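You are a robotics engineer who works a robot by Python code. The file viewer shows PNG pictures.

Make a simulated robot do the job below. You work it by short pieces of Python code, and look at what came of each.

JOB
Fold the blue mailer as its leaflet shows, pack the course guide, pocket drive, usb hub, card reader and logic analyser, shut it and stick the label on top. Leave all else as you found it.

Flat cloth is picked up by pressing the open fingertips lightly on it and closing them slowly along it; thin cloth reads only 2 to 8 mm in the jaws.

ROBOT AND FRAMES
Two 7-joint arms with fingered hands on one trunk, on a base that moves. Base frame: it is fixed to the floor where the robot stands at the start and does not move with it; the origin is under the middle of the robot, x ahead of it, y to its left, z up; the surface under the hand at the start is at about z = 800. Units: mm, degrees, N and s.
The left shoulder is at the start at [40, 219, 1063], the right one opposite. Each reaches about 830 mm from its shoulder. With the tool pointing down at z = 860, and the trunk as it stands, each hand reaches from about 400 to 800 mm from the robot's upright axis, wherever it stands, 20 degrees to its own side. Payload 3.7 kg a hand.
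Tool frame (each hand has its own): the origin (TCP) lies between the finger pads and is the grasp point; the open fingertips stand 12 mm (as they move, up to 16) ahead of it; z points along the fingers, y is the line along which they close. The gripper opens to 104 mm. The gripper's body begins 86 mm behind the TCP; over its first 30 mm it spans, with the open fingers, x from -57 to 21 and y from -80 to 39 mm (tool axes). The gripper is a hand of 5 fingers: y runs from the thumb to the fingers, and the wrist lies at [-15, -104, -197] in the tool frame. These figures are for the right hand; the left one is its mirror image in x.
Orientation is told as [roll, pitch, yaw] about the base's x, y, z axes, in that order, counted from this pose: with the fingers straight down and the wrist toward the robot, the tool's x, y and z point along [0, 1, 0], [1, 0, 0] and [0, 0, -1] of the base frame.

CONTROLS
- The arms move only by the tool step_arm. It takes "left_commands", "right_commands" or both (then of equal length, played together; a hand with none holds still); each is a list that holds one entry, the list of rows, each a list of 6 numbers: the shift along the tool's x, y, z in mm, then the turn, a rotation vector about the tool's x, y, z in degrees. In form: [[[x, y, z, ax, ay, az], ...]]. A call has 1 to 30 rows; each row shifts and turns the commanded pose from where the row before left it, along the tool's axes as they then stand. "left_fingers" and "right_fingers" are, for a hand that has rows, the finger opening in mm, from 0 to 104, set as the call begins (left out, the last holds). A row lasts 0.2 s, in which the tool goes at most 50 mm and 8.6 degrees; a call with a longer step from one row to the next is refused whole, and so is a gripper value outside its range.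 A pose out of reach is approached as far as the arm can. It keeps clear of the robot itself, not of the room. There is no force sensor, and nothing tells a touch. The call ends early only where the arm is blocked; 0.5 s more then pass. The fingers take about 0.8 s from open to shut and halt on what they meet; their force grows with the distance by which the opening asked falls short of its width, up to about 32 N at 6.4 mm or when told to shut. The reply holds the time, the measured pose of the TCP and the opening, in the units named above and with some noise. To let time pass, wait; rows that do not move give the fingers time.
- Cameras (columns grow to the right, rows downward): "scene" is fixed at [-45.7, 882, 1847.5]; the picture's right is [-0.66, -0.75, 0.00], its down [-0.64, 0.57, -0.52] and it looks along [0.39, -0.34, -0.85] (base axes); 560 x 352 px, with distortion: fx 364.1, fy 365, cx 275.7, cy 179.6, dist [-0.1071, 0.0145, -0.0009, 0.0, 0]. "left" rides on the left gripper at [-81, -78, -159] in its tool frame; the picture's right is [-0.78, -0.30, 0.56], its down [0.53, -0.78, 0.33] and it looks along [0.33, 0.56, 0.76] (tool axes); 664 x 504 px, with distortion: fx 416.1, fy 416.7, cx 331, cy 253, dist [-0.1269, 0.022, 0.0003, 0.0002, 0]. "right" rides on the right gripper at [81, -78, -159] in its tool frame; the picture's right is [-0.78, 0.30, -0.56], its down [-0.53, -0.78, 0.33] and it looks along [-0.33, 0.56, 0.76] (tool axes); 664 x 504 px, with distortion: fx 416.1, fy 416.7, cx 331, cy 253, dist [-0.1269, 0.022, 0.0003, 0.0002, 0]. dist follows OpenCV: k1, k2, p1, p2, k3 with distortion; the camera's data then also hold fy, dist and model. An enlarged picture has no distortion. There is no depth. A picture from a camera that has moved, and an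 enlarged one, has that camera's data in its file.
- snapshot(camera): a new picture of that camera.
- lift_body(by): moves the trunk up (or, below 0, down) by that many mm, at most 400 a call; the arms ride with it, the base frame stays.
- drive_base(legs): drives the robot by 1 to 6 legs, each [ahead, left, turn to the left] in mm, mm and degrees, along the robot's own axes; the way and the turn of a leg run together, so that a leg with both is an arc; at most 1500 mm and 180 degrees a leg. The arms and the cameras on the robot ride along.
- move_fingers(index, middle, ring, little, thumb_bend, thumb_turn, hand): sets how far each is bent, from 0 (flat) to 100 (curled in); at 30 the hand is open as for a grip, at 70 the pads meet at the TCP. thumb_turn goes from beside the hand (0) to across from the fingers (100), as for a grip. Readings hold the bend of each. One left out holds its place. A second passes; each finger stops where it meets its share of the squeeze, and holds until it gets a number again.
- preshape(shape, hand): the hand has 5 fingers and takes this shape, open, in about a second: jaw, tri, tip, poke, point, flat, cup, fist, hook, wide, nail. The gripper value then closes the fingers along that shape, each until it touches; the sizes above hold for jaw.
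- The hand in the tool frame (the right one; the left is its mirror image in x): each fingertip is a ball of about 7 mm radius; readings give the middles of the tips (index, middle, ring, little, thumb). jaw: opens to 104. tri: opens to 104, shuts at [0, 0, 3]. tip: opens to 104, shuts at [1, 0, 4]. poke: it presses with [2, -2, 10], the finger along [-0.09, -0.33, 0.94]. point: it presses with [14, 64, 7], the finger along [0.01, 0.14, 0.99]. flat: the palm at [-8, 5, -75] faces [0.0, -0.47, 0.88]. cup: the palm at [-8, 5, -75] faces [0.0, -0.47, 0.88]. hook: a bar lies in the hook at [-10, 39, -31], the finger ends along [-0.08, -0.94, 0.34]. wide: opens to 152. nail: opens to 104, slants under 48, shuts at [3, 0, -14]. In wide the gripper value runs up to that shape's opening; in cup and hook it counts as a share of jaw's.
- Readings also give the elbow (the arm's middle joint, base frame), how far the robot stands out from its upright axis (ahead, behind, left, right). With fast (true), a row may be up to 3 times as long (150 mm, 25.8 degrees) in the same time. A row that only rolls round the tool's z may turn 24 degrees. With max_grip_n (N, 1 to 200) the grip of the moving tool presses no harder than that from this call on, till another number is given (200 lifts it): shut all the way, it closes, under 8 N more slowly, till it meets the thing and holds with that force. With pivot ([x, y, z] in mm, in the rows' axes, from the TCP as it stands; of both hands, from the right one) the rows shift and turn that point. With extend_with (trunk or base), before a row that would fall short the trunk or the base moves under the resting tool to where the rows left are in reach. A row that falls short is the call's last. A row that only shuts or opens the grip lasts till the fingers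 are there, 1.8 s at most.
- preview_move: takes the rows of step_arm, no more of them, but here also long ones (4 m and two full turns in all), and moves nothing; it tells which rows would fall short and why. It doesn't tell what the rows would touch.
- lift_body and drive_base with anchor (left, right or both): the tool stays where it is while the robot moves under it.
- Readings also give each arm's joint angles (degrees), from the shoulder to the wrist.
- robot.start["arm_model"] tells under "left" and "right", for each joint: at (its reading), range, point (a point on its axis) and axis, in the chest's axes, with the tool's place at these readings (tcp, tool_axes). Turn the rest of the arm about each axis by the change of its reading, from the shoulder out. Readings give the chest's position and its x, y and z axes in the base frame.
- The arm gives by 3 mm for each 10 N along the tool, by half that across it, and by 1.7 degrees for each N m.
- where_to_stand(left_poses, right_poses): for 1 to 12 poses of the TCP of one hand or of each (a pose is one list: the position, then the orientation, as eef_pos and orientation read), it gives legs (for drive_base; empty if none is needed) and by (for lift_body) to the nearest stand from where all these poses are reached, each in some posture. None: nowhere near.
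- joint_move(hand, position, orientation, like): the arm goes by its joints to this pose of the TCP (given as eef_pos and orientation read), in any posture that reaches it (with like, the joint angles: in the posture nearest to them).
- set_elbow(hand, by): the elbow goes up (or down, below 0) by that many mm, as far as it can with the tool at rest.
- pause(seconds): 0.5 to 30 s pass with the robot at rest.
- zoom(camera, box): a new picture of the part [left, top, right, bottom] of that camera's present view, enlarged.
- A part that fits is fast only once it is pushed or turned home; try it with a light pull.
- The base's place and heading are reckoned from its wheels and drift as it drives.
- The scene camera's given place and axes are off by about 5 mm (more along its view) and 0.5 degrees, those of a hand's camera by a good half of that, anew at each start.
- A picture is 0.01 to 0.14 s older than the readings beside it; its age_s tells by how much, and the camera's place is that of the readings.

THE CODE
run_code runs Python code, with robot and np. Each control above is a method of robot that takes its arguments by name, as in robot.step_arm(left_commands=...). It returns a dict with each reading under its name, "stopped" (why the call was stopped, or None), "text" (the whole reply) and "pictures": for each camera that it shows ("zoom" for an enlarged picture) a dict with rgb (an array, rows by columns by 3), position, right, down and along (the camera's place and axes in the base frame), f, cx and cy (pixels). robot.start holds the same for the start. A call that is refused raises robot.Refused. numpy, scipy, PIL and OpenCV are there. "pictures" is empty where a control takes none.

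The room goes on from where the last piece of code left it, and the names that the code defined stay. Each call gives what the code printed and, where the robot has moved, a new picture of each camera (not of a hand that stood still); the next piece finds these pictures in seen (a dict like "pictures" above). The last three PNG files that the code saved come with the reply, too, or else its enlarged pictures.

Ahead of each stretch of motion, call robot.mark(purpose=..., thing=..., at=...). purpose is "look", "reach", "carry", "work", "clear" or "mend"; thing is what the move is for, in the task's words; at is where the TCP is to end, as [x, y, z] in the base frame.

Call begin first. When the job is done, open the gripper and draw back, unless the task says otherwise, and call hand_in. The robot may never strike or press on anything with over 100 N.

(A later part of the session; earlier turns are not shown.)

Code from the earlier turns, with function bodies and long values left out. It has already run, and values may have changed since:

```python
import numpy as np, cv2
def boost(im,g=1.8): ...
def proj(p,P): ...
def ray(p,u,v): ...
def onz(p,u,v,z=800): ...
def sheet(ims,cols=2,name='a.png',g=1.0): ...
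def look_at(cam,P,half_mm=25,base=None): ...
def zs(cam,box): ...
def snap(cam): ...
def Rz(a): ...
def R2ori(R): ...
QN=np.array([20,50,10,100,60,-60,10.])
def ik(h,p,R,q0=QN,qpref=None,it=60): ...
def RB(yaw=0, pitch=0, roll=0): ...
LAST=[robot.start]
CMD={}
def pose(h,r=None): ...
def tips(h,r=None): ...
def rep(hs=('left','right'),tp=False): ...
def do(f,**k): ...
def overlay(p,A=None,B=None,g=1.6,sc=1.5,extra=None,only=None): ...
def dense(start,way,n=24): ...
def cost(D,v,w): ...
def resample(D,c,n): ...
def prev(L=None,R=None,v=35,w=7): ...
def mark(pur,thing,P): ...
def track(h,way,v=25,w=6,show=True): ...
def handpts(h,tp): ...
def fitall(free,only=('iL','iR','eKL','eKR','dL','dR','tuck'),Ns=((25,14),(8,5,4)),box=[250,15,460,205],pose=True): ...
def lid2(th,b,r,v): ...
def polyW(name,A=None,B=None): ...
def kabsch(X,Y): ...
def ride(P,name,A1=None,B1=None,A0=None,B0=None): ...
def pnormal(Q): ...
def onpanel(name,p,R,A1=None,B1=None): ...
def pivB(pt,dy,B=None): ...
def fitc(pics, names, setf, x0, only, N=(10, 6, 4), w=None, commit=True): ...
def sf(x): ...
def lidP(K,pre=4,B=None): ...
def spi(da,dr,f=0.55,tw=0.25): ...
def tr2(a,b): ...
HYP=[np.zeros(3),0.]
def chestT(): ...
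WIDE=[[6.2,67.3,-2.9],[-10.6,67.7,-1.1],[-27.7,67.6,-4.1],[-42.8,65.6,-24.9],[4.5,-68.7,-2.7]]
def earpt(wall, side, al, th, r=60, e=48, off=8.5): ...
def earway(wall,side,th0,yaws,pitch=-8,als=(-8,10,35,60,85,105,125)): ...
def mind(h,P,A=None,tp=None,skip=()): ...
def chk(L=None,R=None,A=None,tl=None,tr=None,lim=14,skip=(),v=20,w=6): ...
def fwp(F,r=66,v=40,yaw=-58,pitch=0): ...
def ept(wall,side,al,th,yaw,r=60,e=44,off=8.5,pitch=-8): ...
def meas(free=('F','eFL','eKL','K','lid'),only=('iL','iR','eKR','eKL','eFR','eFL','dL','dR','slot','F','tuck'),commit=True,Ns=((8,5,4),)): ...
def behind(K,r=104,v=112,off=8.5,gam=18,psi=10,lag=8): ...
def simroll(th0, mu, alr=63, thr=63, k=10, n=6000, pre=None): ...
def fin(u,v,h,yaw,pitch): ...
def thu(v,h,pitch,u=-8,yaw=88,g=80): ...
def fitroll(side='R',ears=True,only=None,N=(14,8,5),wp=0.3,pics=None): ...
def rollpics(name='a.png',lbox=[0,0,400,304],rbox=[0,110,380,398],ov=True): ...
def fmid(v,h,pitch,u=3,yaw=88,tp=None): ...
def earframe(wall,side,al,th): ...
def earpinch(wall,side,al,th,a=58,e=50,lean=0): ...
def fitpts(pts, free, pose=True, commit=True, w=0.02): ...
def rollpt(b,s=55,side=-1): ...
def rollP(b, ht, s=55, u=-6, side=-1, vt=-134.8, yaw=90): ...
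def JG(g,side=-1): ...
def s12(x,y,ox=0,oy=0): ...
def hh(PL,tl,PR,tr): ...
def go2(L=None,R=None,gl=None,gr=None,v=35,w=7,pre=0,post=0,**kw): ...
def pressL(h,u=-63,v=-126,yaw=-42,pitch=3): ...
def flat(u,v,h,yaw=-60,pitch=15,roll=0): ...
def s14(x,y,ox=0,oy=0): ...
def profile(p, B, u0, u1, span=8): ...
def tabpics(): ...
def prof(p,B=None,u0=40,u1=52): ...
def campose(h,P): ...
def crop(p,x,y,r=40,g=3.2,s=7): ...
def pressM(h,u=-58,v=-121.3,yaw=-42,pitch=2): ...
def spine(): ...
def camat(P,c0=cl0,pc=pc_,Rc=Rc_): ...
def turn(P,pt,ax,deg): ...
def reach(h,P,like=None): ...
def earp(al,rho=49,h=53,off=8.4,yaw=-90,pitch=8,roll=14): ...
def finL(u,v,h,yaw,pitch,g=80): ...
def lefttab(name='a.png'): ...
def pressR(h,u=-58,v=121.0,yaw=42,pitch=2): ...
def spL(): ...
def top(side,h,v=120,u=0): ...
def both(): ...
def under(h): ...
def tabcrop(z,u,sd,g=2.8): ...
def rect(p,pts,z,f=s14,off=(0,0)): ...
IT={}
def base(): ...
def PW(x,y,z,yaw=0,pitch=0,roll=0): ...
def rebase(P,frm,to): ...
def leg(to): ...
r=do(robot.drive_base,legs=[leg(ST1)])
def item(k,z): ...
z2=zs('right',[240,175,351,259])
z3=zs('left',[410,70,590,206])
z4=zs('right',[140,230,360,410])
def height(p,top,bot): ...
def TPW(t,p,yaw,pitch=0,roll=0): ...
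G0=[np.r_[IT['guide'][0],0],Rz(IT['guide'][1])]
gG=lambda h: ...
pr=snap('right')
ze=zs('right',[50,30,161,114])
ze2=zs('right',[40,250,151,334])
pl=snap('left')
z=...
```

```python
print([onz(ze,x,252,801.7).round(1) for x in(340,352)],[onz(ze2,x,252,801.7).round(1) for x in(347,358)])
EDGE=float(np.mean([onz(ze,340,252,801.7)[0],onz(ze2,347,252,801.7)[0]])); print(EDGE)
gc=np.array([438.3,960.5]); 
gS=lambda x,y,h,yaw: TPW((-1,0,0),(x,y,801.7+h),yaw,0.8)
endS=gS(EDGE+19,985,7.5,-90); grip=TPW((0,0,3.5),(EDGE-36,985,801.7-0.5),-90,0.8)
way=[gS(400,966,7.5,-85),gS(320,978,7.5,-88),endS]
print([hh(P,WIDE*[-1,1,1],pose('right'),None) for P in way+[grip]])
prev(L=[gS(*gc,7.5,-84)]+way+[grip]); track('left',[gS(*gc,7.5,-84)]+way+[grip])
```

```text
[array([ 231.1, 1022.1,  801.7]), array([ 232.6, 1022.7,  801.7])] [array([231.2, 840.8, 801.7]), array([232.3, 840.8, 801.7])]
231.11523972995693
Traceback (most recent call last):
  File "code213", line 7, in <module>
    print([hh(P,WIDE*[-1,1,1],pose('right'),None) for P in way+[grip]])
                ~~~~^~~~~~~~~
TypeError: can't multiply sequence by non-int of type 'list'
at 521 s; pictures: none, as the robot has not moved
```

```python
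WL=np.array([[-5.7,67.4,-2.2],[10.4,67.9,-1.1],[28.3,67.6,-4.4],[43.5,65.3,-25.4],[-0.3,-67.2,-4.2]])
print([hh(P,WL,pose('right'),None) for P in way+[grip]])
prev(L=[gS(*gc,7.5,-84)]+way+[grip]); track('left',[gS(*gc,7.5,-84)]+way+[grip])
```

```text
[(97, 'middle', 'middletip'), (84, 'middle', 'indextip'), (112, 'little', 'indextip'), (143, 'little', 'indextip')]
PREVIEW 8 every row is in reach
left fingertips at the last pose, as now bent (base frame): [[188.0, 955.0, 802.0], [205.0, 983.0, 802.0], [221.0, 982.0, 806.0], [236.0, 981.0, 818.0], [193.0, 991.0, 803.0]]
left max err 0.0 end q [26, 54, -58, 118, 75, -55, -43] elbow [33.0, 1323.0, 1039.0] min y elbow/wrist 1176 1067 min z elbow 1016
at 523 s; pictures: scene, left
```

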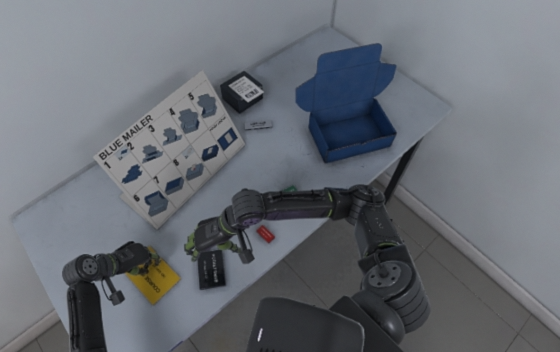

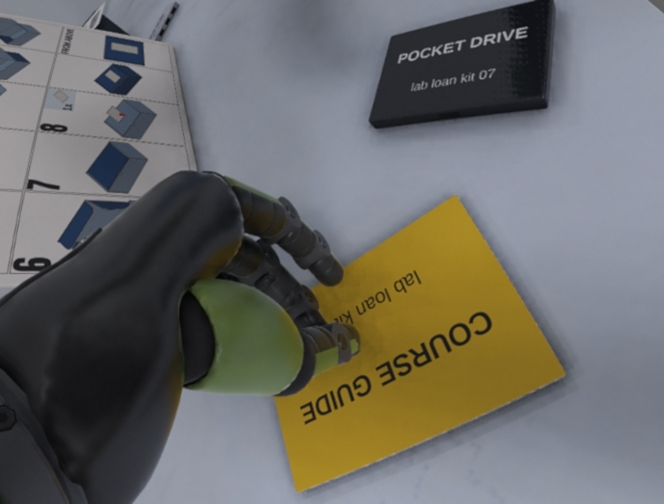

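```python
mark('mend','course guide',endS)
go2(L=[gS(*gc,22,-84),gS(*gc,6.5,-84)],gl=121,v=12,pre=4)
go2(L=[gS(*gc,6.5,-84)],gl=98,post=3,max_grip_n=11); print(LAST[0]['left_finger_gap'],[(t-[0,0,801.7]).round(1).tolist() for t in tips('left')])
way=[gS(400,966,7,-85),gS(320,978,7,-88),gS(275,983,7,-89.5)]
go2(L=way,v=16); print(LAST[0]['left_finger_gap'],[(t-[0,0,801.7]).round(1).tolist() for t in tips('left')]); rep(('left',))
IT['guide']=(np.array([275.,983]),0.5,148,104.5)
pl=snap('left'); pr=snap('right')
sheet([overlay(pl,g=1.5,sc=1.2,only=['none'],extra=item('guide',5.3)),overlay(pr,g=1.6,sc=1.2,only=['none'],extra=item('guide',5.3))],2)
```

```text
94.3 [[438.0, 905.1, 7.9], [455.1, 905.2, 6.6], [470.3, 914.6, 10.9], [485.5, 918.8, 24.5], [432.1, 1018.8, 6.8]]
97.7 [[270.9, 926.4, 9.2], [289.6, 925.7, 8.1], [304.3, 925.3, 11.8], [319.9, 928.9, 30.5], [276.5, 1040.1, 7.1]]
t 530.1 stopped None chest [-104.5, 859.2, 1214.3]
left B [-462.7  713.7   10.7] err [0.7 0.8 3.7] 0.8 gap 97.7 q [ 25  40 -41 104  76 -71 -53] elbow [  52 1272  992]
at 530 s; pictures: scene, left, a.png
```

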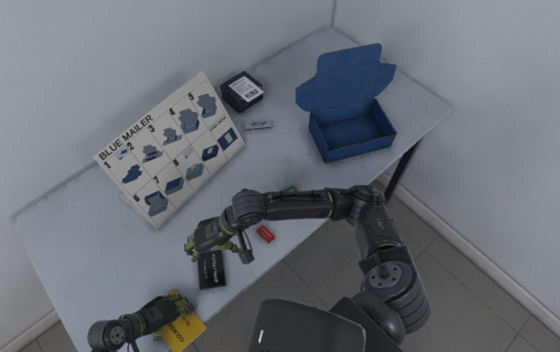

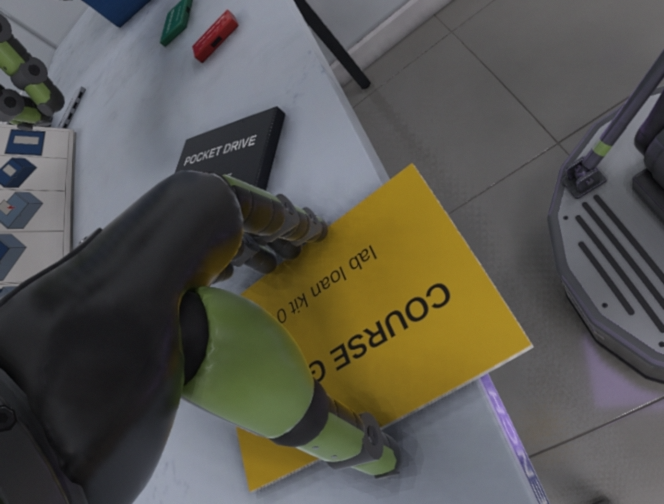

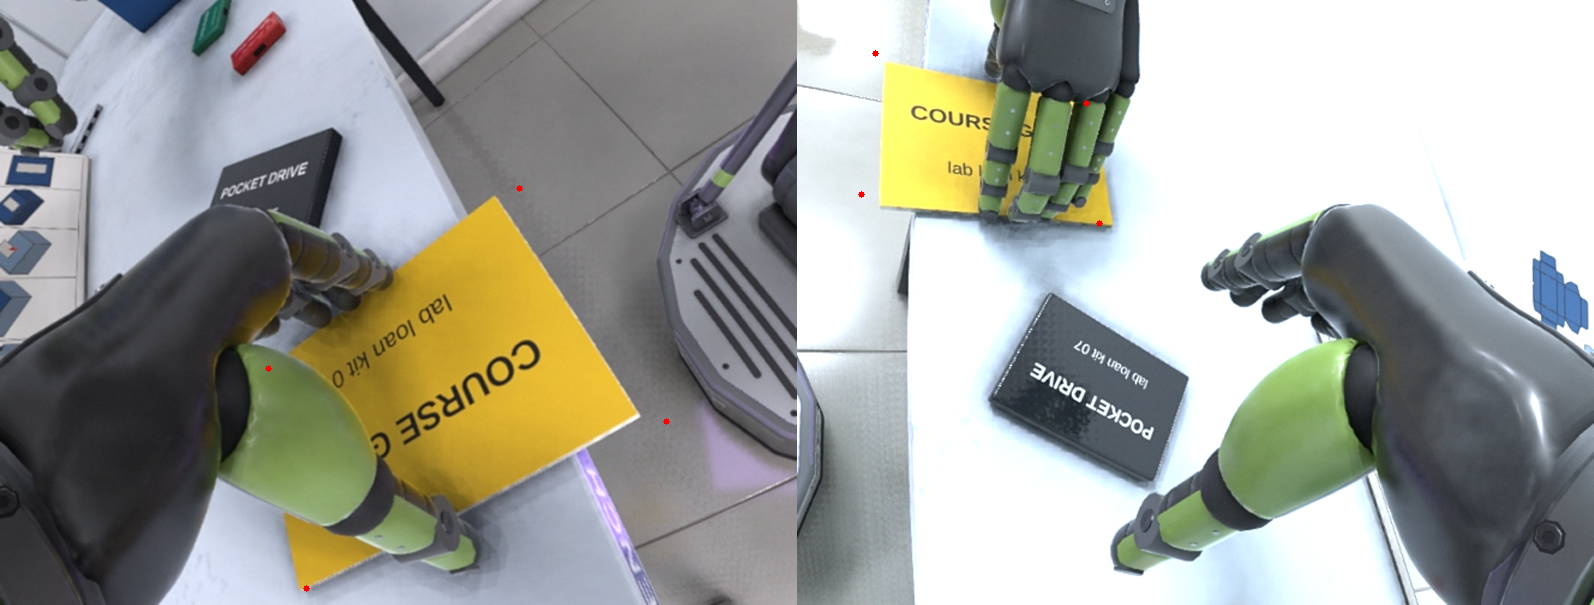

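```python
def guidefit(p,near_r,near_l,far_l,z=5.3,f=s12):
    A,B_,C=[onz(p,*f(*q),801.7+z)[:2] for q in(near_r,near_l,far_l)]; c=(A+C)/2; d=C-B_; an=np.degrees(np.arctan2(d[1],d[0])); w=B_-A
    print('c',c.round(1),'ang',round(an,1),round(np.degrees(np.arctan2(-w[0],w[1])),1),'L',np.linalg.norm(d).round(1),'W',np.linalg.norm(w).round(1),'near',A.round(1),B_.round(1)); return c,an
c,an=guidefit(pl,(497,197),(640,416),(305,589))
print([onz(pl,*s12(*q),801.7).round(1) for q in((459,222),(404,100),(577,452),(640,590))],[onz(pr,*s12(*q,797),807).round(1) for q in((880,206),(886,63),(1112,224))])
```

```text
c [280.1 981.2] ang 2.4 2.4 L 143.1 W 103.1 near [210.7 926.7] [ 206.5 1029.7]
[array([230.9, 921.2, 801.7]), array([226.8, 823.8, 801.7]), array([ 229.5, 1029.7,  801.7]), array([ 230.1, 1072.7,  801.7])] [array([211.6, 924. , 807. ]), array([ 207.4, 1028.3,  807. ]), array([359. , 932.1, 807. ])]
at 530 s; pictures: none, as the robot has not moved
```

```python
e2=gS(240.5,983,7.5,-89.8)
mark('mend','course guide',e2)
go2(L=[e2],v=10); print([(t-[0,0,801.7]).round(1).tolist() for t in tips('left')])
gp=lambda x,h: TPW((0,0,3.3),(x,979.5,801.7+h),-88.3,0.8)
mark('reach','course guide',gp(193,-0.5))
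go2(L=[gS(238,982,13,-89.5),gp(205,10),gp(193,7),gp(193,0)],gl=120,v=10,pre=2); print([(t-[0,0,801.7]).round(1).tolist() for t in tips('left')]); rep(('left',))
pl=snap('left'); pr=snap('right'); z=look_at('right',[215,935,805],45,pr)
IT['guide']=(np.array([248.5,981]),2.2,148,104.5)
sheet([overlay(pl,g=1.5,sc=1.2,only=['none'],extra=item('guide',5.3)),overlay(z,g=1.6,sc=1.2,only=['none'],extra=item('guide',5.3))],2)
```

```text
[[236.7, 928.5, 7.8], [253.6, 928.9, 8.3], [269.2, 926.2, 12.2], [284.9, 929.9, 30.9], [241.6, 1041.1, 7.5]]
[[187.7, 914.3, 6.8], [204.7, 915.0, 5.2], [220.7, 914.2, 8.6], [235.6, 919.4, 27.8], [189.9, 1049.0, 5.3]]
t 534.0 stopped None chest [-104.5, 859.3, 1214.3]
left B [-538.8  675.5    3.8] err [-1.7  0.9  0.5] 0.2 gap 119.5 q [ 13  47 -42 120  69 -65 -44] elbow [   2 1303  997]
at 534 s; pictures: scene, left, a.png
```

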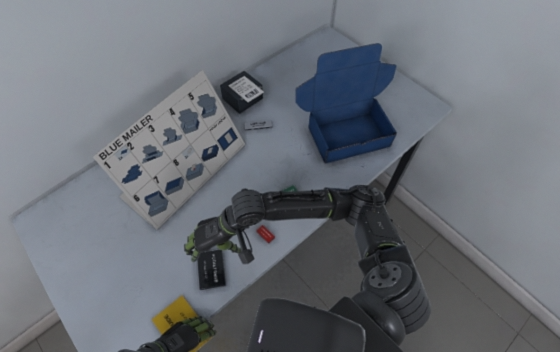

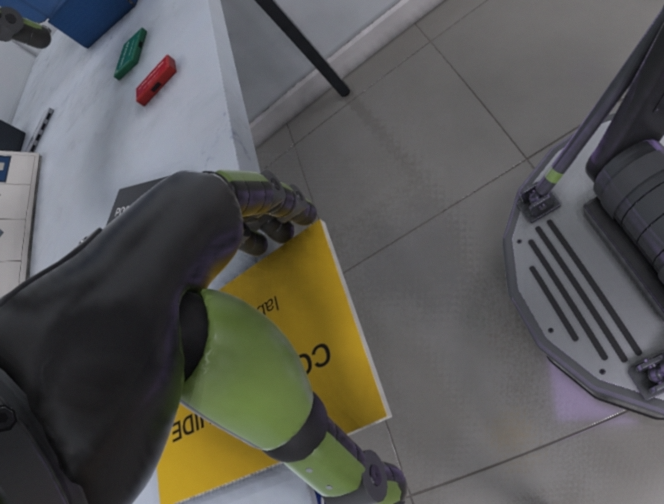

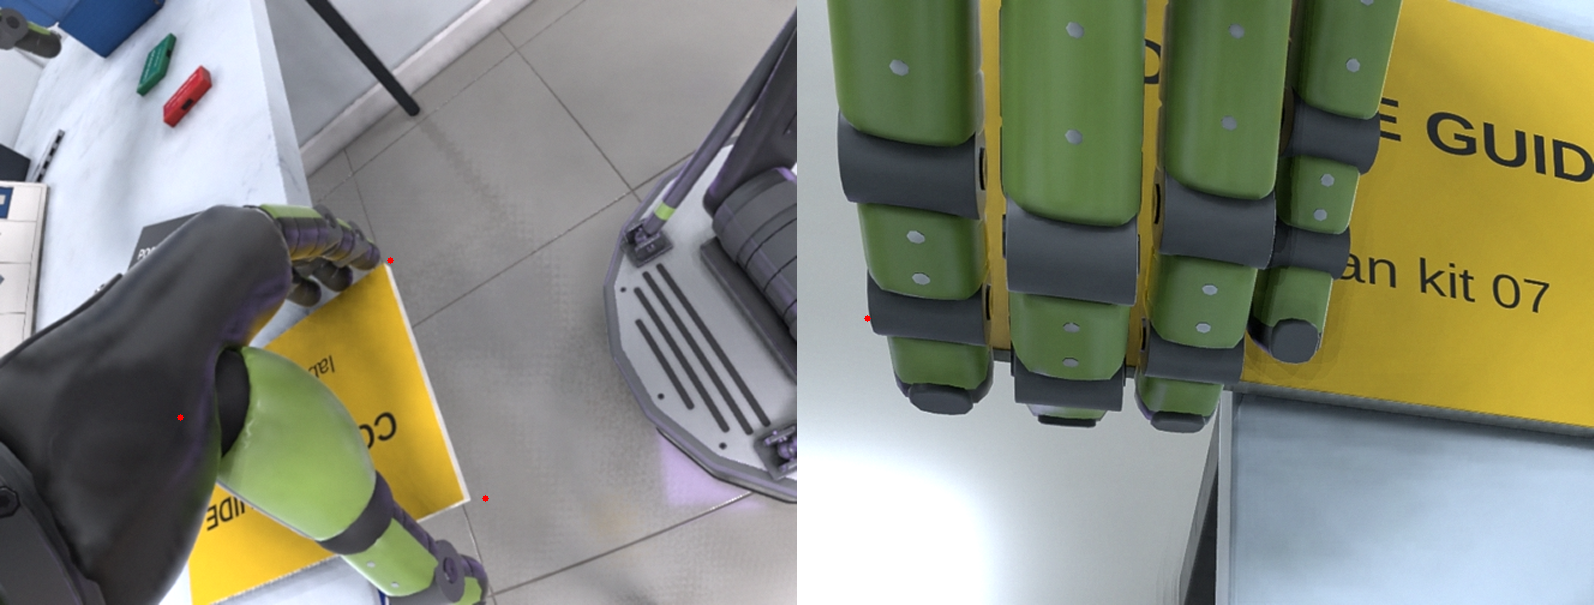

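```python
c,an=guidefit(pl,(388,265),(470,500),(192,603))
gp=lambda x,h,y=979.5: TPW((0,0,3.3),(x,y,801.7+h),-88.8,0.8)
go2(L=[gp(194,-2)],gl=92,post=4,max_grip_n=24); print(LAST[0]['left_finger_gap'],[(t-[0,0,801.7]).round(1).tolist() for t in tips('left')]); rep(('left',))
mark('carry','course guide',gp(230,30))
go2(L=[gp(196,8),gp(235,16)],v=9); print(LAST[0]['left_finger_gap'],LAST[0]['left_fingertips'])
pl=snap('left'); pr=snap('right'); z=look_at('right',[280,935,815],70,pr)
IT['guide']=(c+[43,0],an,148,104.5)
sheet([overlay(pl,g=1.5,sc=1.2,only=['none'],extra=item('guide',23)),overlay(z,g=1.6,sc=1.2,only=['none'],extra=item('guide',23))],2)
```

```text
c [251.8 976.3] ang -1.5 0.2 L 147.5 W 101.6 near [178.3 927.4] [ 177.8 1029. ]
40.1 [[187.2, 944.9, -4.8], [203.3, 939.5, -1.2], [220.5, 931.0, 1.8], [236.2, 934.0, 18.2], [193.4, 1004.7, -3.6]]
t 535.5 stopped None chest [-104.6, 859.3, 1214.3]
left B [-538.4  676.7    2.8] err [-2.1  1.7  1.5] 0.2 gap 40.1 q [ 14  47 -42 119  69 -65 -45] elbow [   1 1298  997]
92.9 [[-5.5, 53.1, 4.2], [10.0, 53.1, 3.3], [26.8, 53.6, 0.0], [42.8, 51.9, -15.9], [0.0, -53.6, 2.7]]
at 537 s; pictures: scene, left, a.png
```

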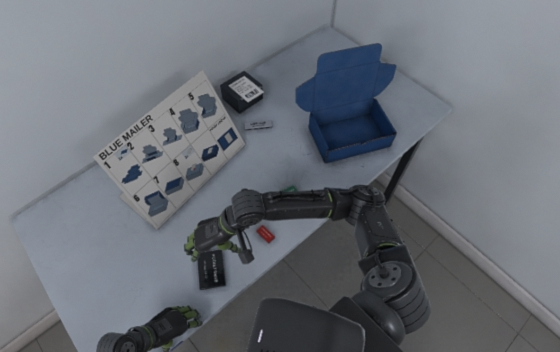

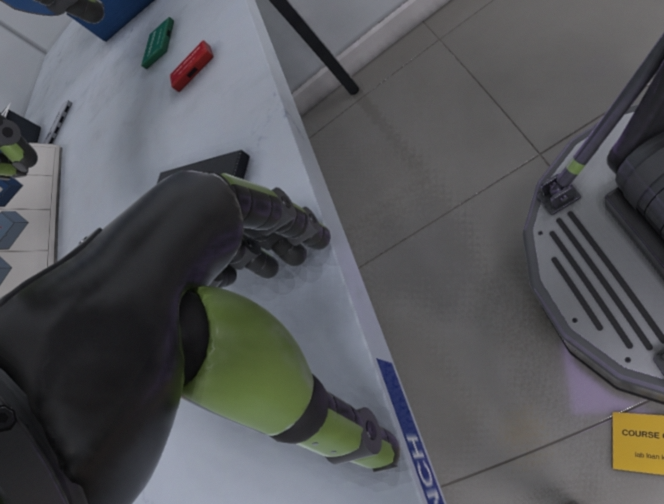

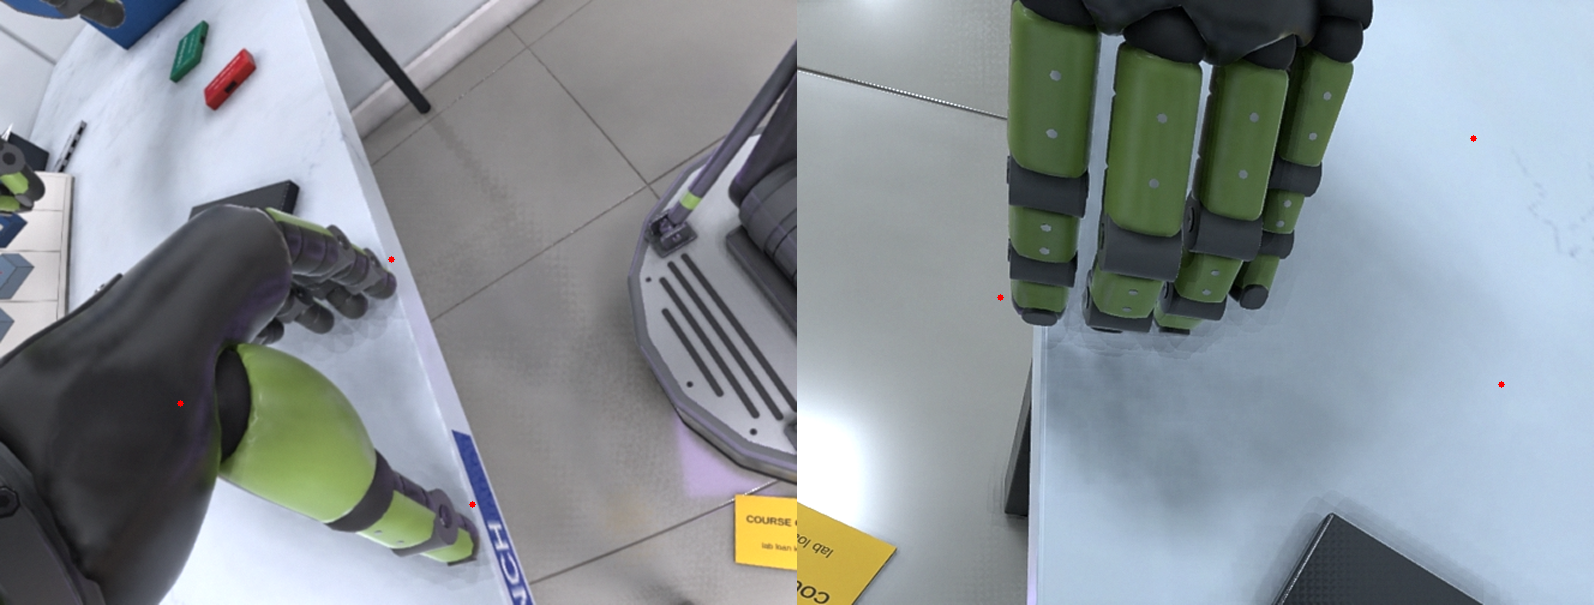

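```python
pl=snap('left'); pr=snap('right'); ps=snap('scene')
zl=zs('left',[553,390,664,500]); zr=zs('right',[0,400,130,504])
sheet([overlay(pl,g=1.6,sc=1.2,only=['none']),overlay(pr,g=1.6,sc=1.2,only=['none']),overlay(zl,g=1.6,sc=1.2,only=['none']),overlay(zr,g=1.6,sc=1.2,only=['none'])],2)
print([onz(pl,*uv,5).round().tolist() for uv in((613,412),(613,470),(663,417),(663,474))])
print([onz(pr,*uv,5).round().tolist() for uv in((83,455),(0,419),(52,503))])
print('base rim',[(onz(pl,*uv,60)-base()[0]).round().tolist() for uv in((525,240),(535,310),(560,360),(600,385),(660,400),(540,190))])
print(LAST[0]['text'][-520:])
```

```text
[[140.0, 1035.0, 5.0], [193.0, 1128.0, 5.0], [67.0, 1079.0, 5.0], [118.0, 1166.0, 5.0]]
[[266.0, 679.0, 5.0], [107.0, 774.0, 5.0], [201.0, 592.0, 5.0]]
base rim [[215.0, -209.0, 60.0], [276.0, -59.0, 60.0], [284.0, 53.0, 60.0], [243.0, 127.0, 60.0], [167.0, 193.0, 60.0], [124.0, -297.0, 60.0]]
 [[5.7, 55.7, 3.1], [-10.9, 59.1, 3.8], [-28.2, 58.9, 1.1], [-42.6, 55.0, -17.6], [-0.1, -59.0, 2.2]]
right_joint angles: [45.0, 38.4, -51.9, 117.3, 58.6, -72.7, 3.9]
right_elbow: [127.7, 453.3, 1036.8]
left joints allow a turn about the tool's z of: [190.0, -150.0]
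trunk travel left (down, up): [-451.0, 21.0]
robot x, y, heading: [-106.1, 857.9, -0.2]
stands out: [497.0, 305.0, 508.0, 479.0]
chest position: [-104.2, 859.3, 1214.3]
chest axes: [[1.0, -0.0008, -0.0019], [0.0008, 1.0, -0.0003], [0.0019, 0.0003, 1.0]]
at 537 s; pictures: a.png
```

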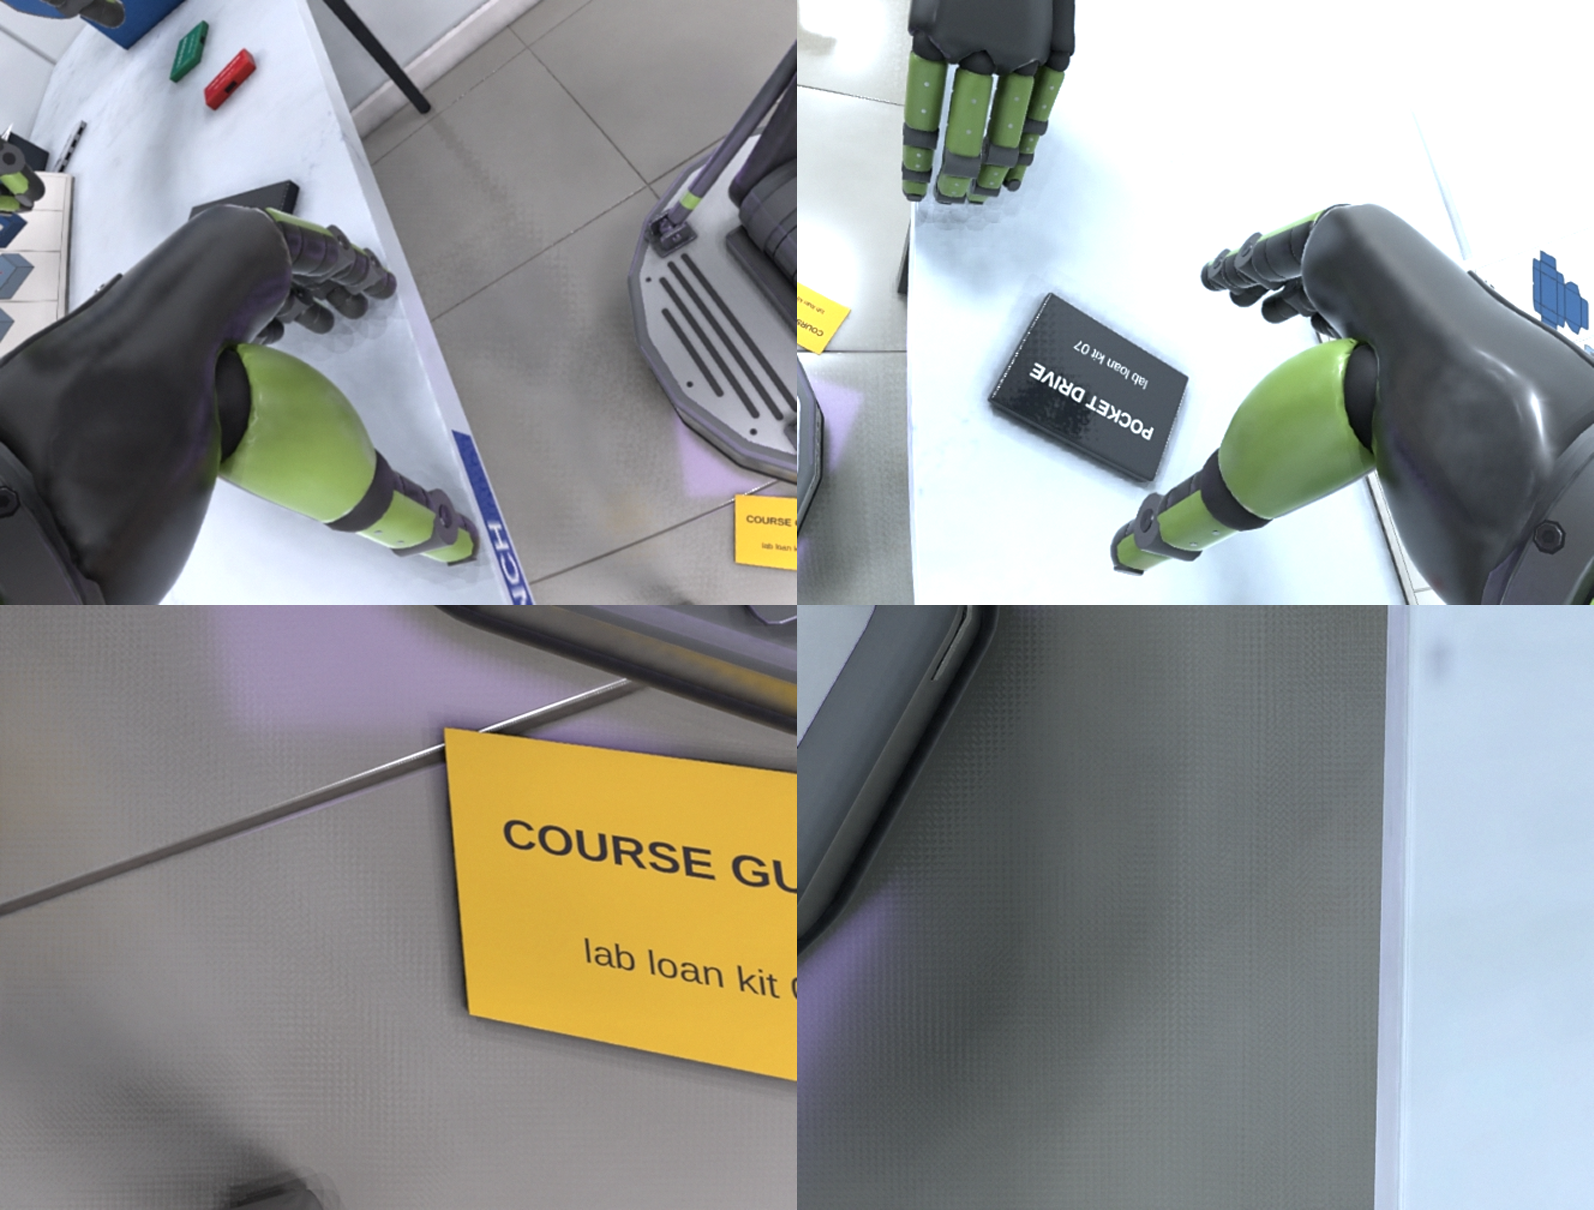

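```python
import inspect
from PIL import Image
ps=snap('scene'); pl=snap('left'); pr=snap('right')
Image.fromarray(ps['rgb']).resize((1120,704),Image.LANCZOS).save('s.png')
Image.fromarray(pl['rgb']).save('l.png'); Image.fromarray(pr['rgb']).save('r.png')
print(ps['position'],ps['along'])
```

```text
[ -46.41587616  884.9618126  1848.21826897] [ 0.39742208 -0.34397667 -0.8507266 ]
at 537 s; pictures: s.png, l.png, r.png
```

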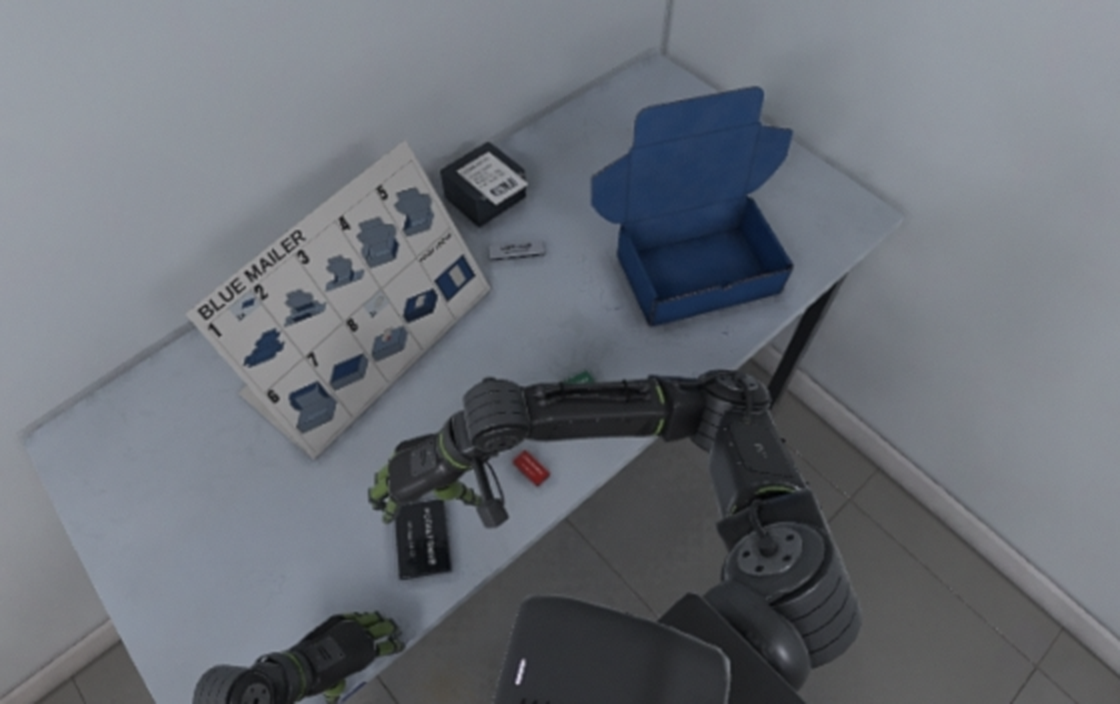

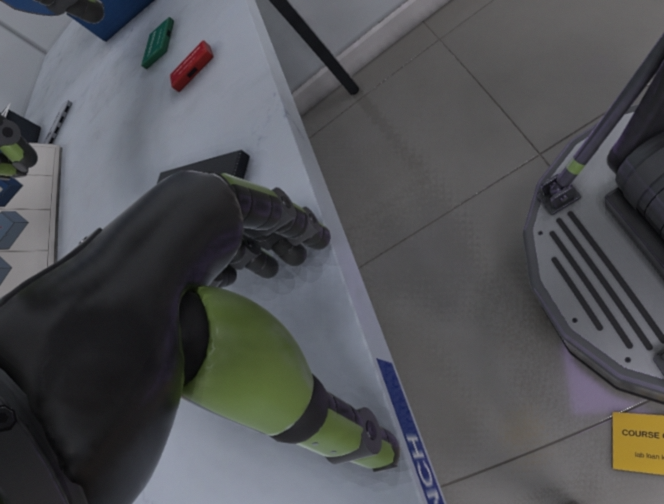

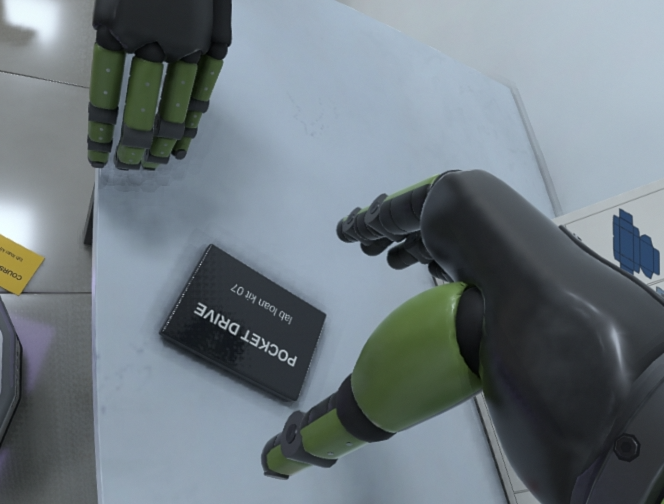

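```python
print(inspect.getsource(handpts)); print(HYP, QN)
G0=np.array([102,1118,0.]); 
r=robot.where_to_stand(left_poses=[[102,1118,10,*[float(x) for x in R2ori(RB(60))]],[102,1118,100,*[float(x) for x in R2ori(RB(60))]]]); print(r['text'] if isinstance(r,dict) else r)
z=zs('right',[0,150,200,302]); Image.fromarray(boost(z['rgb'],1.3)).save('a.png')
z2=zs('right',[70,90,220,204]); Image.fromarray(boost(z2['rgb'],1.8)).save('b.png')
z3=zs('left',[280,150,460,287]); z4=zs('left',[290,370,450,491]); sheet([z3['rgb'],z4['rgb']],2,'c.png',1.8)
```

```text
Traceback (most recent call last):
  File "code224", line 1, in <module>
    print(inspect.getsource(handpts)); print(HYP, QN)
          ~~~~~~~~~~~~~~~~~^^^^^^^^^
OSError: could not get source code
at 537 s; pictures: none, as the robot has not moved
```

```python
print(HYP, QN)
n,X,r=handpts('left',WL); print(sorted(set(n)),len(n))
G0=np.array([102,1118,0.]); 
r=robot.where_to_stand(left_poses=[[102,1118,10,*[float(x) for x in R2ori(RB(60))]],[102,1118,100,*[float(x) for x in R2ori(RB(60))]]]); print(r['text'] if isinstance(r,dict) and 'text' in r else r)
z=zs('right',[0,150,200,302]); Image.fromarray(boost(z['rgb'],1.3)).save('a.png')
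z2=zs('right',[70,90,220,204]); Image.fromarray(boost(z2['rgb'],1.8)).save('b.png')
z3=zs('left',[200,150,380,287]); z4=zs('left',[290,370,450,491]); sheet([z3['rgb'],z4['rgb']],2,'c.png',1.8)
```

```text
[array([0., 0., 0.]), 0.0] [ 20.  50.  10. 100.  60. -60.  10.]
['cam', 'index', 'indextip', 'little', 'littletip', 'middle', 'middletip', 'palm', 'ring', 'ringtip', 'thenar', 'thumb', 'thumbtip', 'wrist'] 171
legs: None
by: None
at 537 s; pictures: scene, a.png, b.png, c.png
```

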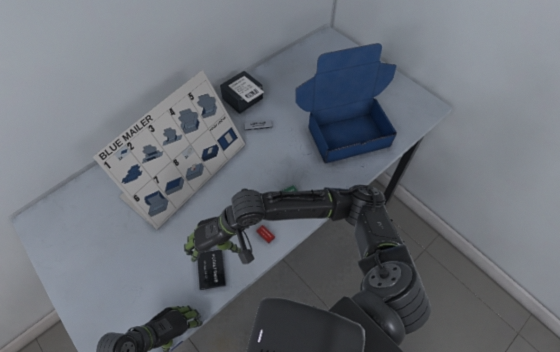

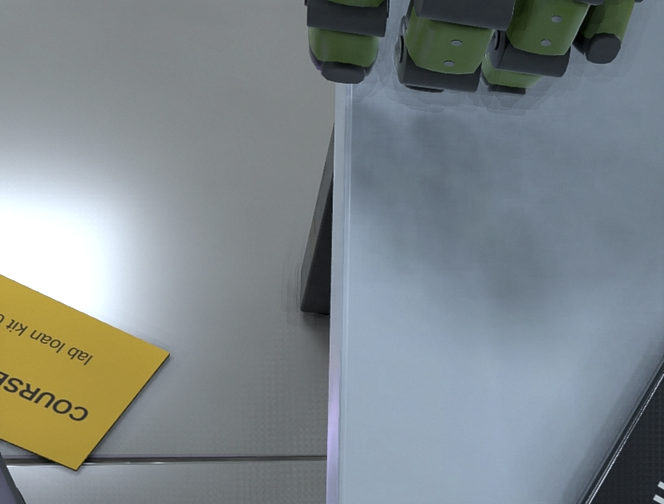

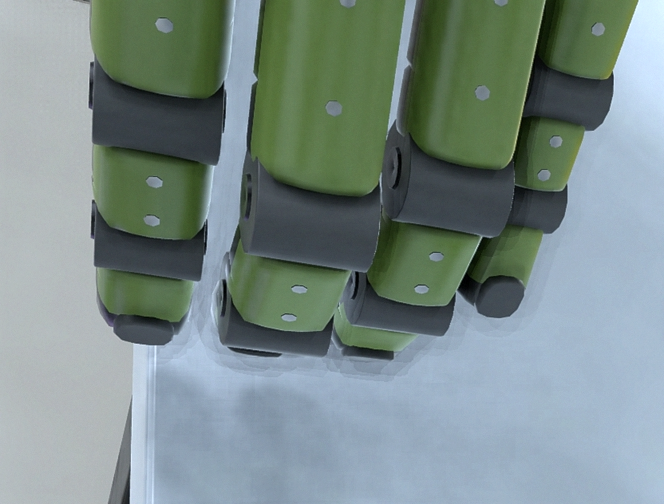

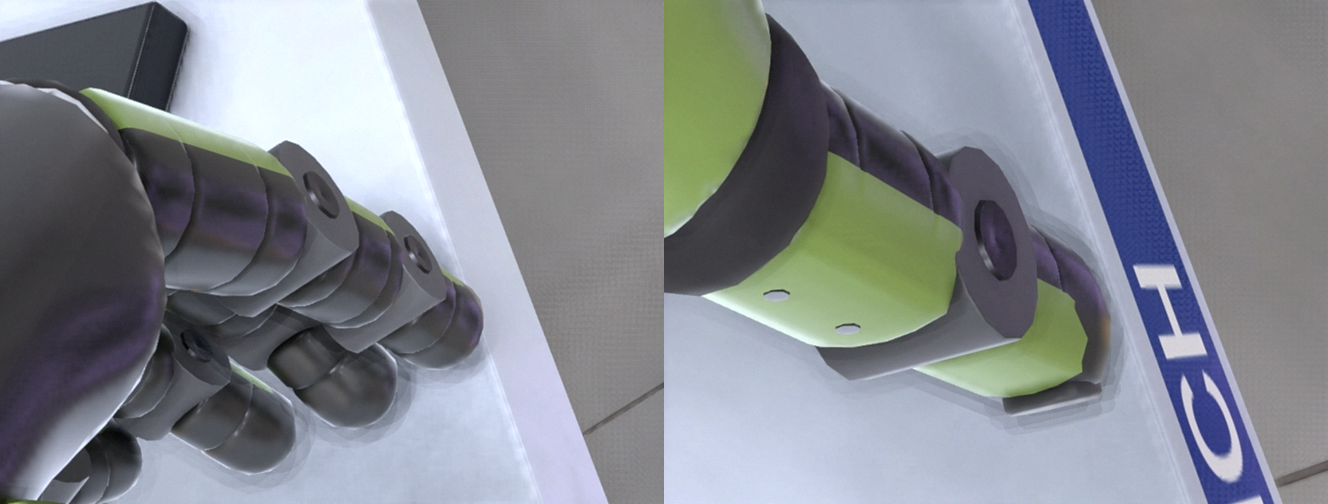

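```python
def wts(h,Ps):
    r=robot.where_to_stand(**{h+'_poses':[[float(x) for x in P[0]]+[float(x) for x in R2ori(P[1])] for P in Ps]}); return r['text'].replace('\n',' ')
for z in [300,200,150,100,60,30,10]:
    print(z,[wts('left',[PW(102,1118,z,yaw)]) for yaw in (60,)])
for yaw in [0,30,90,150,240]:
    print(yaw,wts('left',[PW(102,1118,10,yaw)]))
for pitch in [-37,-20,20]:
    print(pitch,wts('left',[PW(102,1118,10,60,pitch)]))
```

```text
300 ['legs: [] by: -300.0']
200 ['legs: [] by: -400.0']
150 ['legs: [] by: -400.0']
100 ['legs: [[0.0, -75.0, 0.0]] by: -400.0']
60 ['legs: [[75.0, -150.0, 0.0]] by: -400.0']
30 ['legs: None by: None']
10 ['legs: None by: None']
0 legs: None by: None
30 legs: None by: None
90 legs: None by: None
150 legs: None by: None
240 legs: None by: None
-37 legs: None by: None
-20 legs: None by: None
20 legs: None by: None
at 537 s; pictures: scene
```

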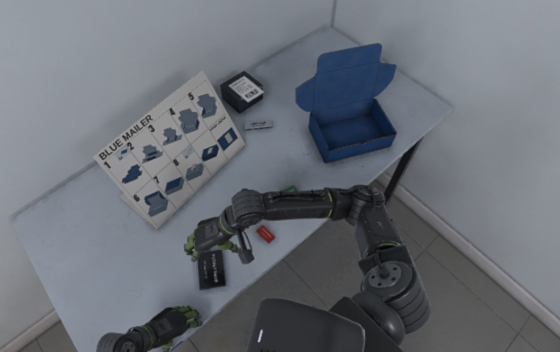

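```python
pL,RL=pose('left')
def toT(p,u,v,x):
    o=RL.T@(p['position']-pL); d=RL.T@ray(p,u,v); return (o+d*(x-o[0])/d[0]).round(1)
print('idx PIP',toT(z3,320,194,-14),'DIP',toT(z3,417,254,-13),'ball',toT(z3,440,325,-5.5))
print('mid ball',toT(z3,352,386,10)); print('ring DIP',toT(z3,197,345,19.5),'ball',toT(z3,250,432,26.8))
print('thumb IP',toT(z4,992-664,238,-9.5),'nail edge',toT(z4,1102-664,400,-5),toT(z4,1005-664,412,5))
T=np.array(LAST[0]['left_fingertips'])
print(proj(z3,T[:4]@RL.T+pL).round(), proj(z4,T[4]@RL.T+pL).round())
for z in [55,50,45,40,35]:
    print(z,wts('left',[PW(102,1118,z,60)]))
a=zs('left',[345,415,425,476]); b=zs('left',[255,205,355,281]); c=zs('right',[85,130,175,198])
sheet([a['rgb'],b['rgb'],c['rgb']],2,'c.png',2.0)
```

```text
idx PIP [-14.   45.8 -36.5] DIP [-13.   48.8 -14. ] ball [-5.5 48.9  1.3]
mid ball [10.  47.4 -0.9]
ring DIP [ 19.5  52.3 -21.8] ball [26.8 48.8 -4.3]
thumb IP [ -9.5 -51.9 -22.2] nail edge [ -5.  -65.1  -2.8] [  5.  -62.9  -3.3]
[[443. 310.]
 [360. 365.]
 [262. 415.]
 [112. 448.]] [[376. 291.]]
55 legs: [[75.0, -150.0, 0.0]] by: -400.0
50 legs: [[75.0, -150.0, 0.0]] by: -400.0
45 legs: [[75.0, -150.0, 0.0]] by: -400.0
40 legs: None by: None
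35 legs: None by: None
at 537 s; pictures: scene, c.png
```

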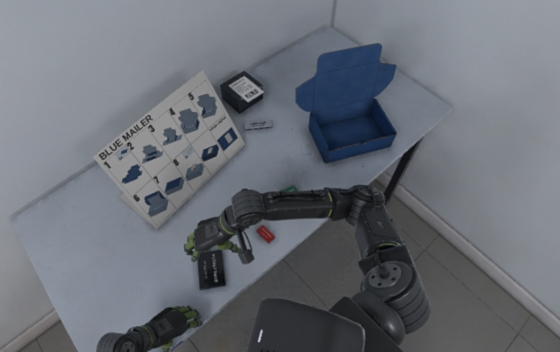

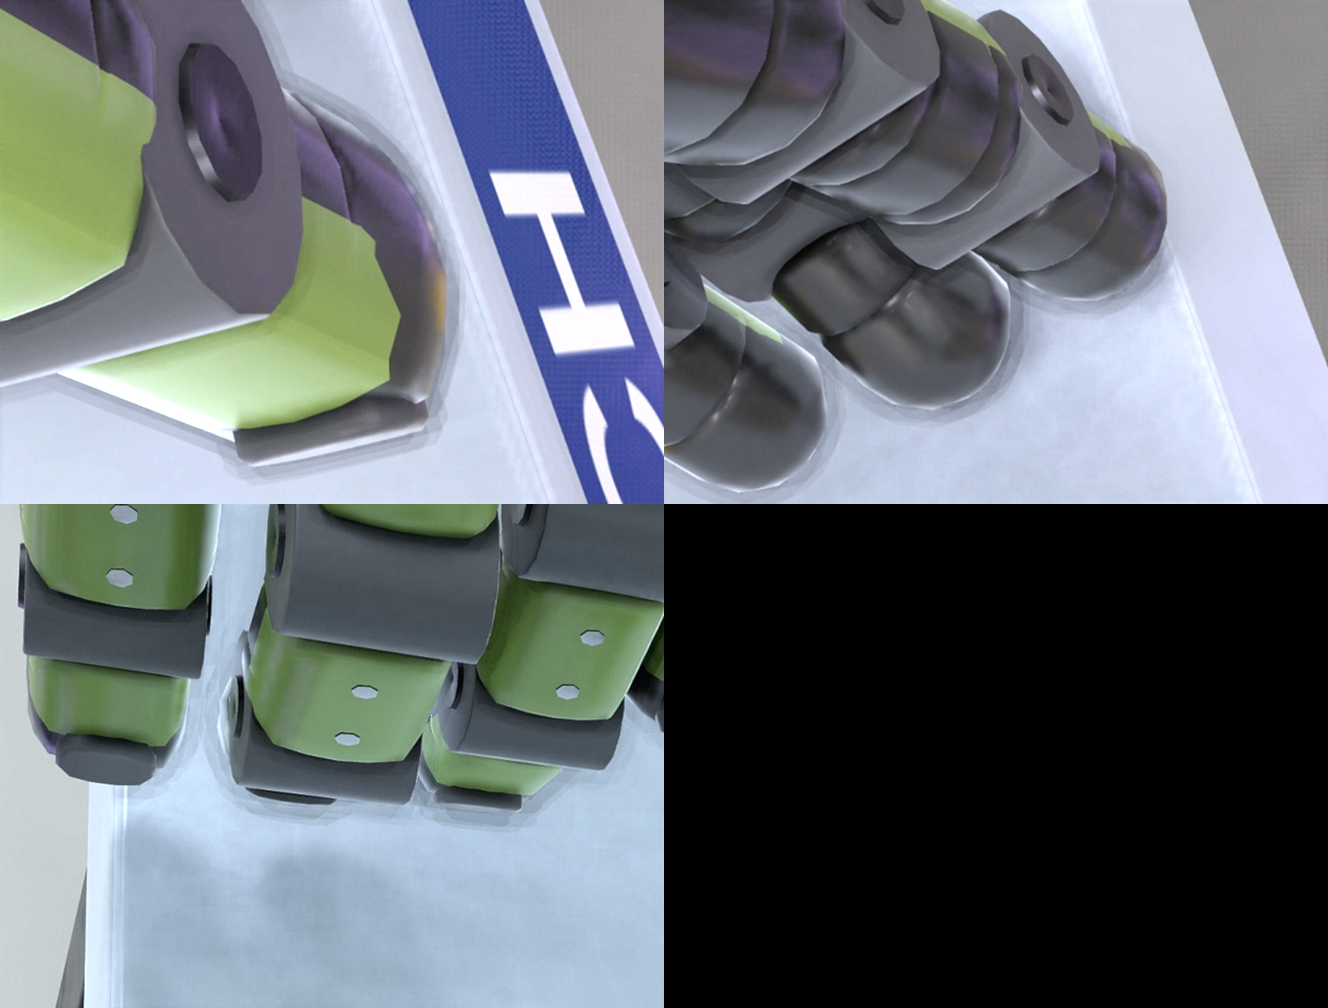

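```python
print('leg foot',onz(z,303,312,0) if False else onz(zs('right',[0,150,200,302]),303,312,0).round())
B1=(np.array([-279,852,0.]),-55.)
def inR(P,B=None):
    B=B or base(); R=Rz(-B[1]); return (R@(P[0]-B[0]),R@P[1])
def frR(P,B=None):
    B=B or base(); R=Rz(B[1]); return (B[0]+R@P[0],R@P[1])
pk=inR(PW(102,1118,10,60),B1); print('pick in robot frame',pk[0].round())
def trk(h,q,way,cz,v=25,w=6):
    D=dense(way[0],way[1:]); c=cost(D,v,w); out=[]
    for P in resample(D,c,max(1,int(np.ceil(c[-1])))):
        cc=np.array([2,1,cz]); q,e,pts=ik(h,P[0]-cc,P[1],q,it=12); out.append((q,e,pts+cc,P))
    for o in out[::max(1,len(out)//8)]+[out[-1]]: print('  ',o[3][0].round().astype(int),o[0].round().astype(int),round(o[1],1),'elb',o[2][3].round().astype(int),'d',round(np.linalg.norm(o[2][5]-o[2][1])))
    return q
q=np.array(LAST[0]['left_joint angles'])
cur=inR(CMD['left']); rdy=PW(pk[0][0],pk[0][1]+20,451+230,115)
q=trk('left',q,[cur,PW(300,200,850,-60),PW(230,380,820,10),PW(100,470,750,80),rdy],1214)
print('down'); q=trk('left',q,[PW(pk[0][0],pk[0][1]+20,230,115),pk],763)
print('up'); q=trk('left',q,[pk,PW(pk[0][0]+10,pk[0][1]+10,120,112),PW(220,440,300,70),PW(420,250,420,20),PW(470,90,450,-15)],763)
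```

```text
leg foot [ 274. 1170.    0.]
pick in robot frame [  1. 465.  10.]
   [332 139 827] [ 18  49 -41 118  72 -64 -40] 0.0 elb [ 122  450 1014] d 351
   [299 203 849] [  2  70 -33 132  61 -45 -11] 0.0 elb [  62  513 1100] d 286
   [275 265 839] [-16  90 -33 136  20 -28  46] 0.0 elb [  54  535 1198] d 266
   [251 327 829] [ -3  98 -59 137 -16 -36  98] 0.0 elb [  53  534 1241] d 261
   [224 384 817] [  5  99 -75 136 -22 -48 121] 0.0 elb [  43  534 1249] d 267
   [180 415 793] [  4  95 -83 135 -20 -64 139] 0.0 elb [  43  536 1224] d 272
   [135 446 769] [ -2  91 -81 131 -12 -73 156] 0.0 elb [  44  535 1201] d 289
   [ 86 472 740] [-12  87 -73 125   0 -75 172] 0.7 elb [  39  534 1179] d 317
   [ 18 482 693] [-56  71 -24 115   7 -73 172] 3.1 elb [ -43  514 1137] d 363
   [  1 485 681] [-64  52  -4 112   5 -74 157] 0.0 elb [-126  467 1111] d 376
down
   [  1 482 206] [-58  27  10 107  -6 -72 131] 0.0 elb [-187  366  599] d 397
   [  1 480 181] [-51  11  20 101 -13 -67 114] 0.0 elb [-186  287  553] d 418
   [  1 478 157] [-44   3  27  96 -18 -61 106] 0.0 elb [-167  245  525] d 440
   [  1 476 132] [-40   0  30  89 -22 -56 104] 0.0 elb [-148  228  509] d 462
   [  1 474 108] [-36  -1  32  83 -25 -52 104] 0.0 elb [-132  222  497] d 485
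   [  1 471  83] [-32  -1  33  76 -29 -48 106] 0.0 elb [-115  221  487] d 507
   [  1 469  59] [-29  -1  34  67 -33 -44 109] 0.0 elb [-96 223 477] d 530
   [  1 467  34] [-24  -1  36  58 -38 -39 112] 0.0 elb [-74 227 468] d 553
   [  1 465  10] [-19   1  39  47 -47 -34 118] 0.0 elb [-47 235 459] d 576
   [  1 465  10] [-19   1  39  47 -47 -34 118] 0.0 elb [-47 235 459] d 576
up
   [  3 467  34] [-23  -3  41  58 -41 -37 109] 0.0 elb [-67 218 465] d 553
   [ 20 473 128] [-36  -4  34  89 -25 -53  96] 0.0 elb [-133  210  498] d 465
   [ 94 461 191] [-40   1  26 105 -22 -61  86] 0.0 elb [-148  231  509] d 403
   [168 449 255] [-38   5  23 118 -17 -69  72] 0.0 elb [-138  255  504] d 351
   [239 422 311] [-31   9  20 126 -13 -77  57] 0.0 elb [-105  276  488] d 314
   [304 360 351] [-23  13   9 130 -11 -84  47] 0.0 elb [-59 294 472] d 293
   [370 298 390] [ -9  16  -1 130  -7 -91  38] 0.0 elb [ 14 307 460] d 295
   [427 229 424] [  7  20 -13 126   2 -95  34] 0.0 elb [ 95 322 469] d 315
   [456 136 441] [ 24  27 -34 120  16 -91  37] 0.0 elb [172 350 507] d 341
   [470  90 450] [ 35  28 -46 115  24 -86  39] 0.0 elb [218 356 539] d 362
at 537 s; pictures: 1291_zoom.png
```

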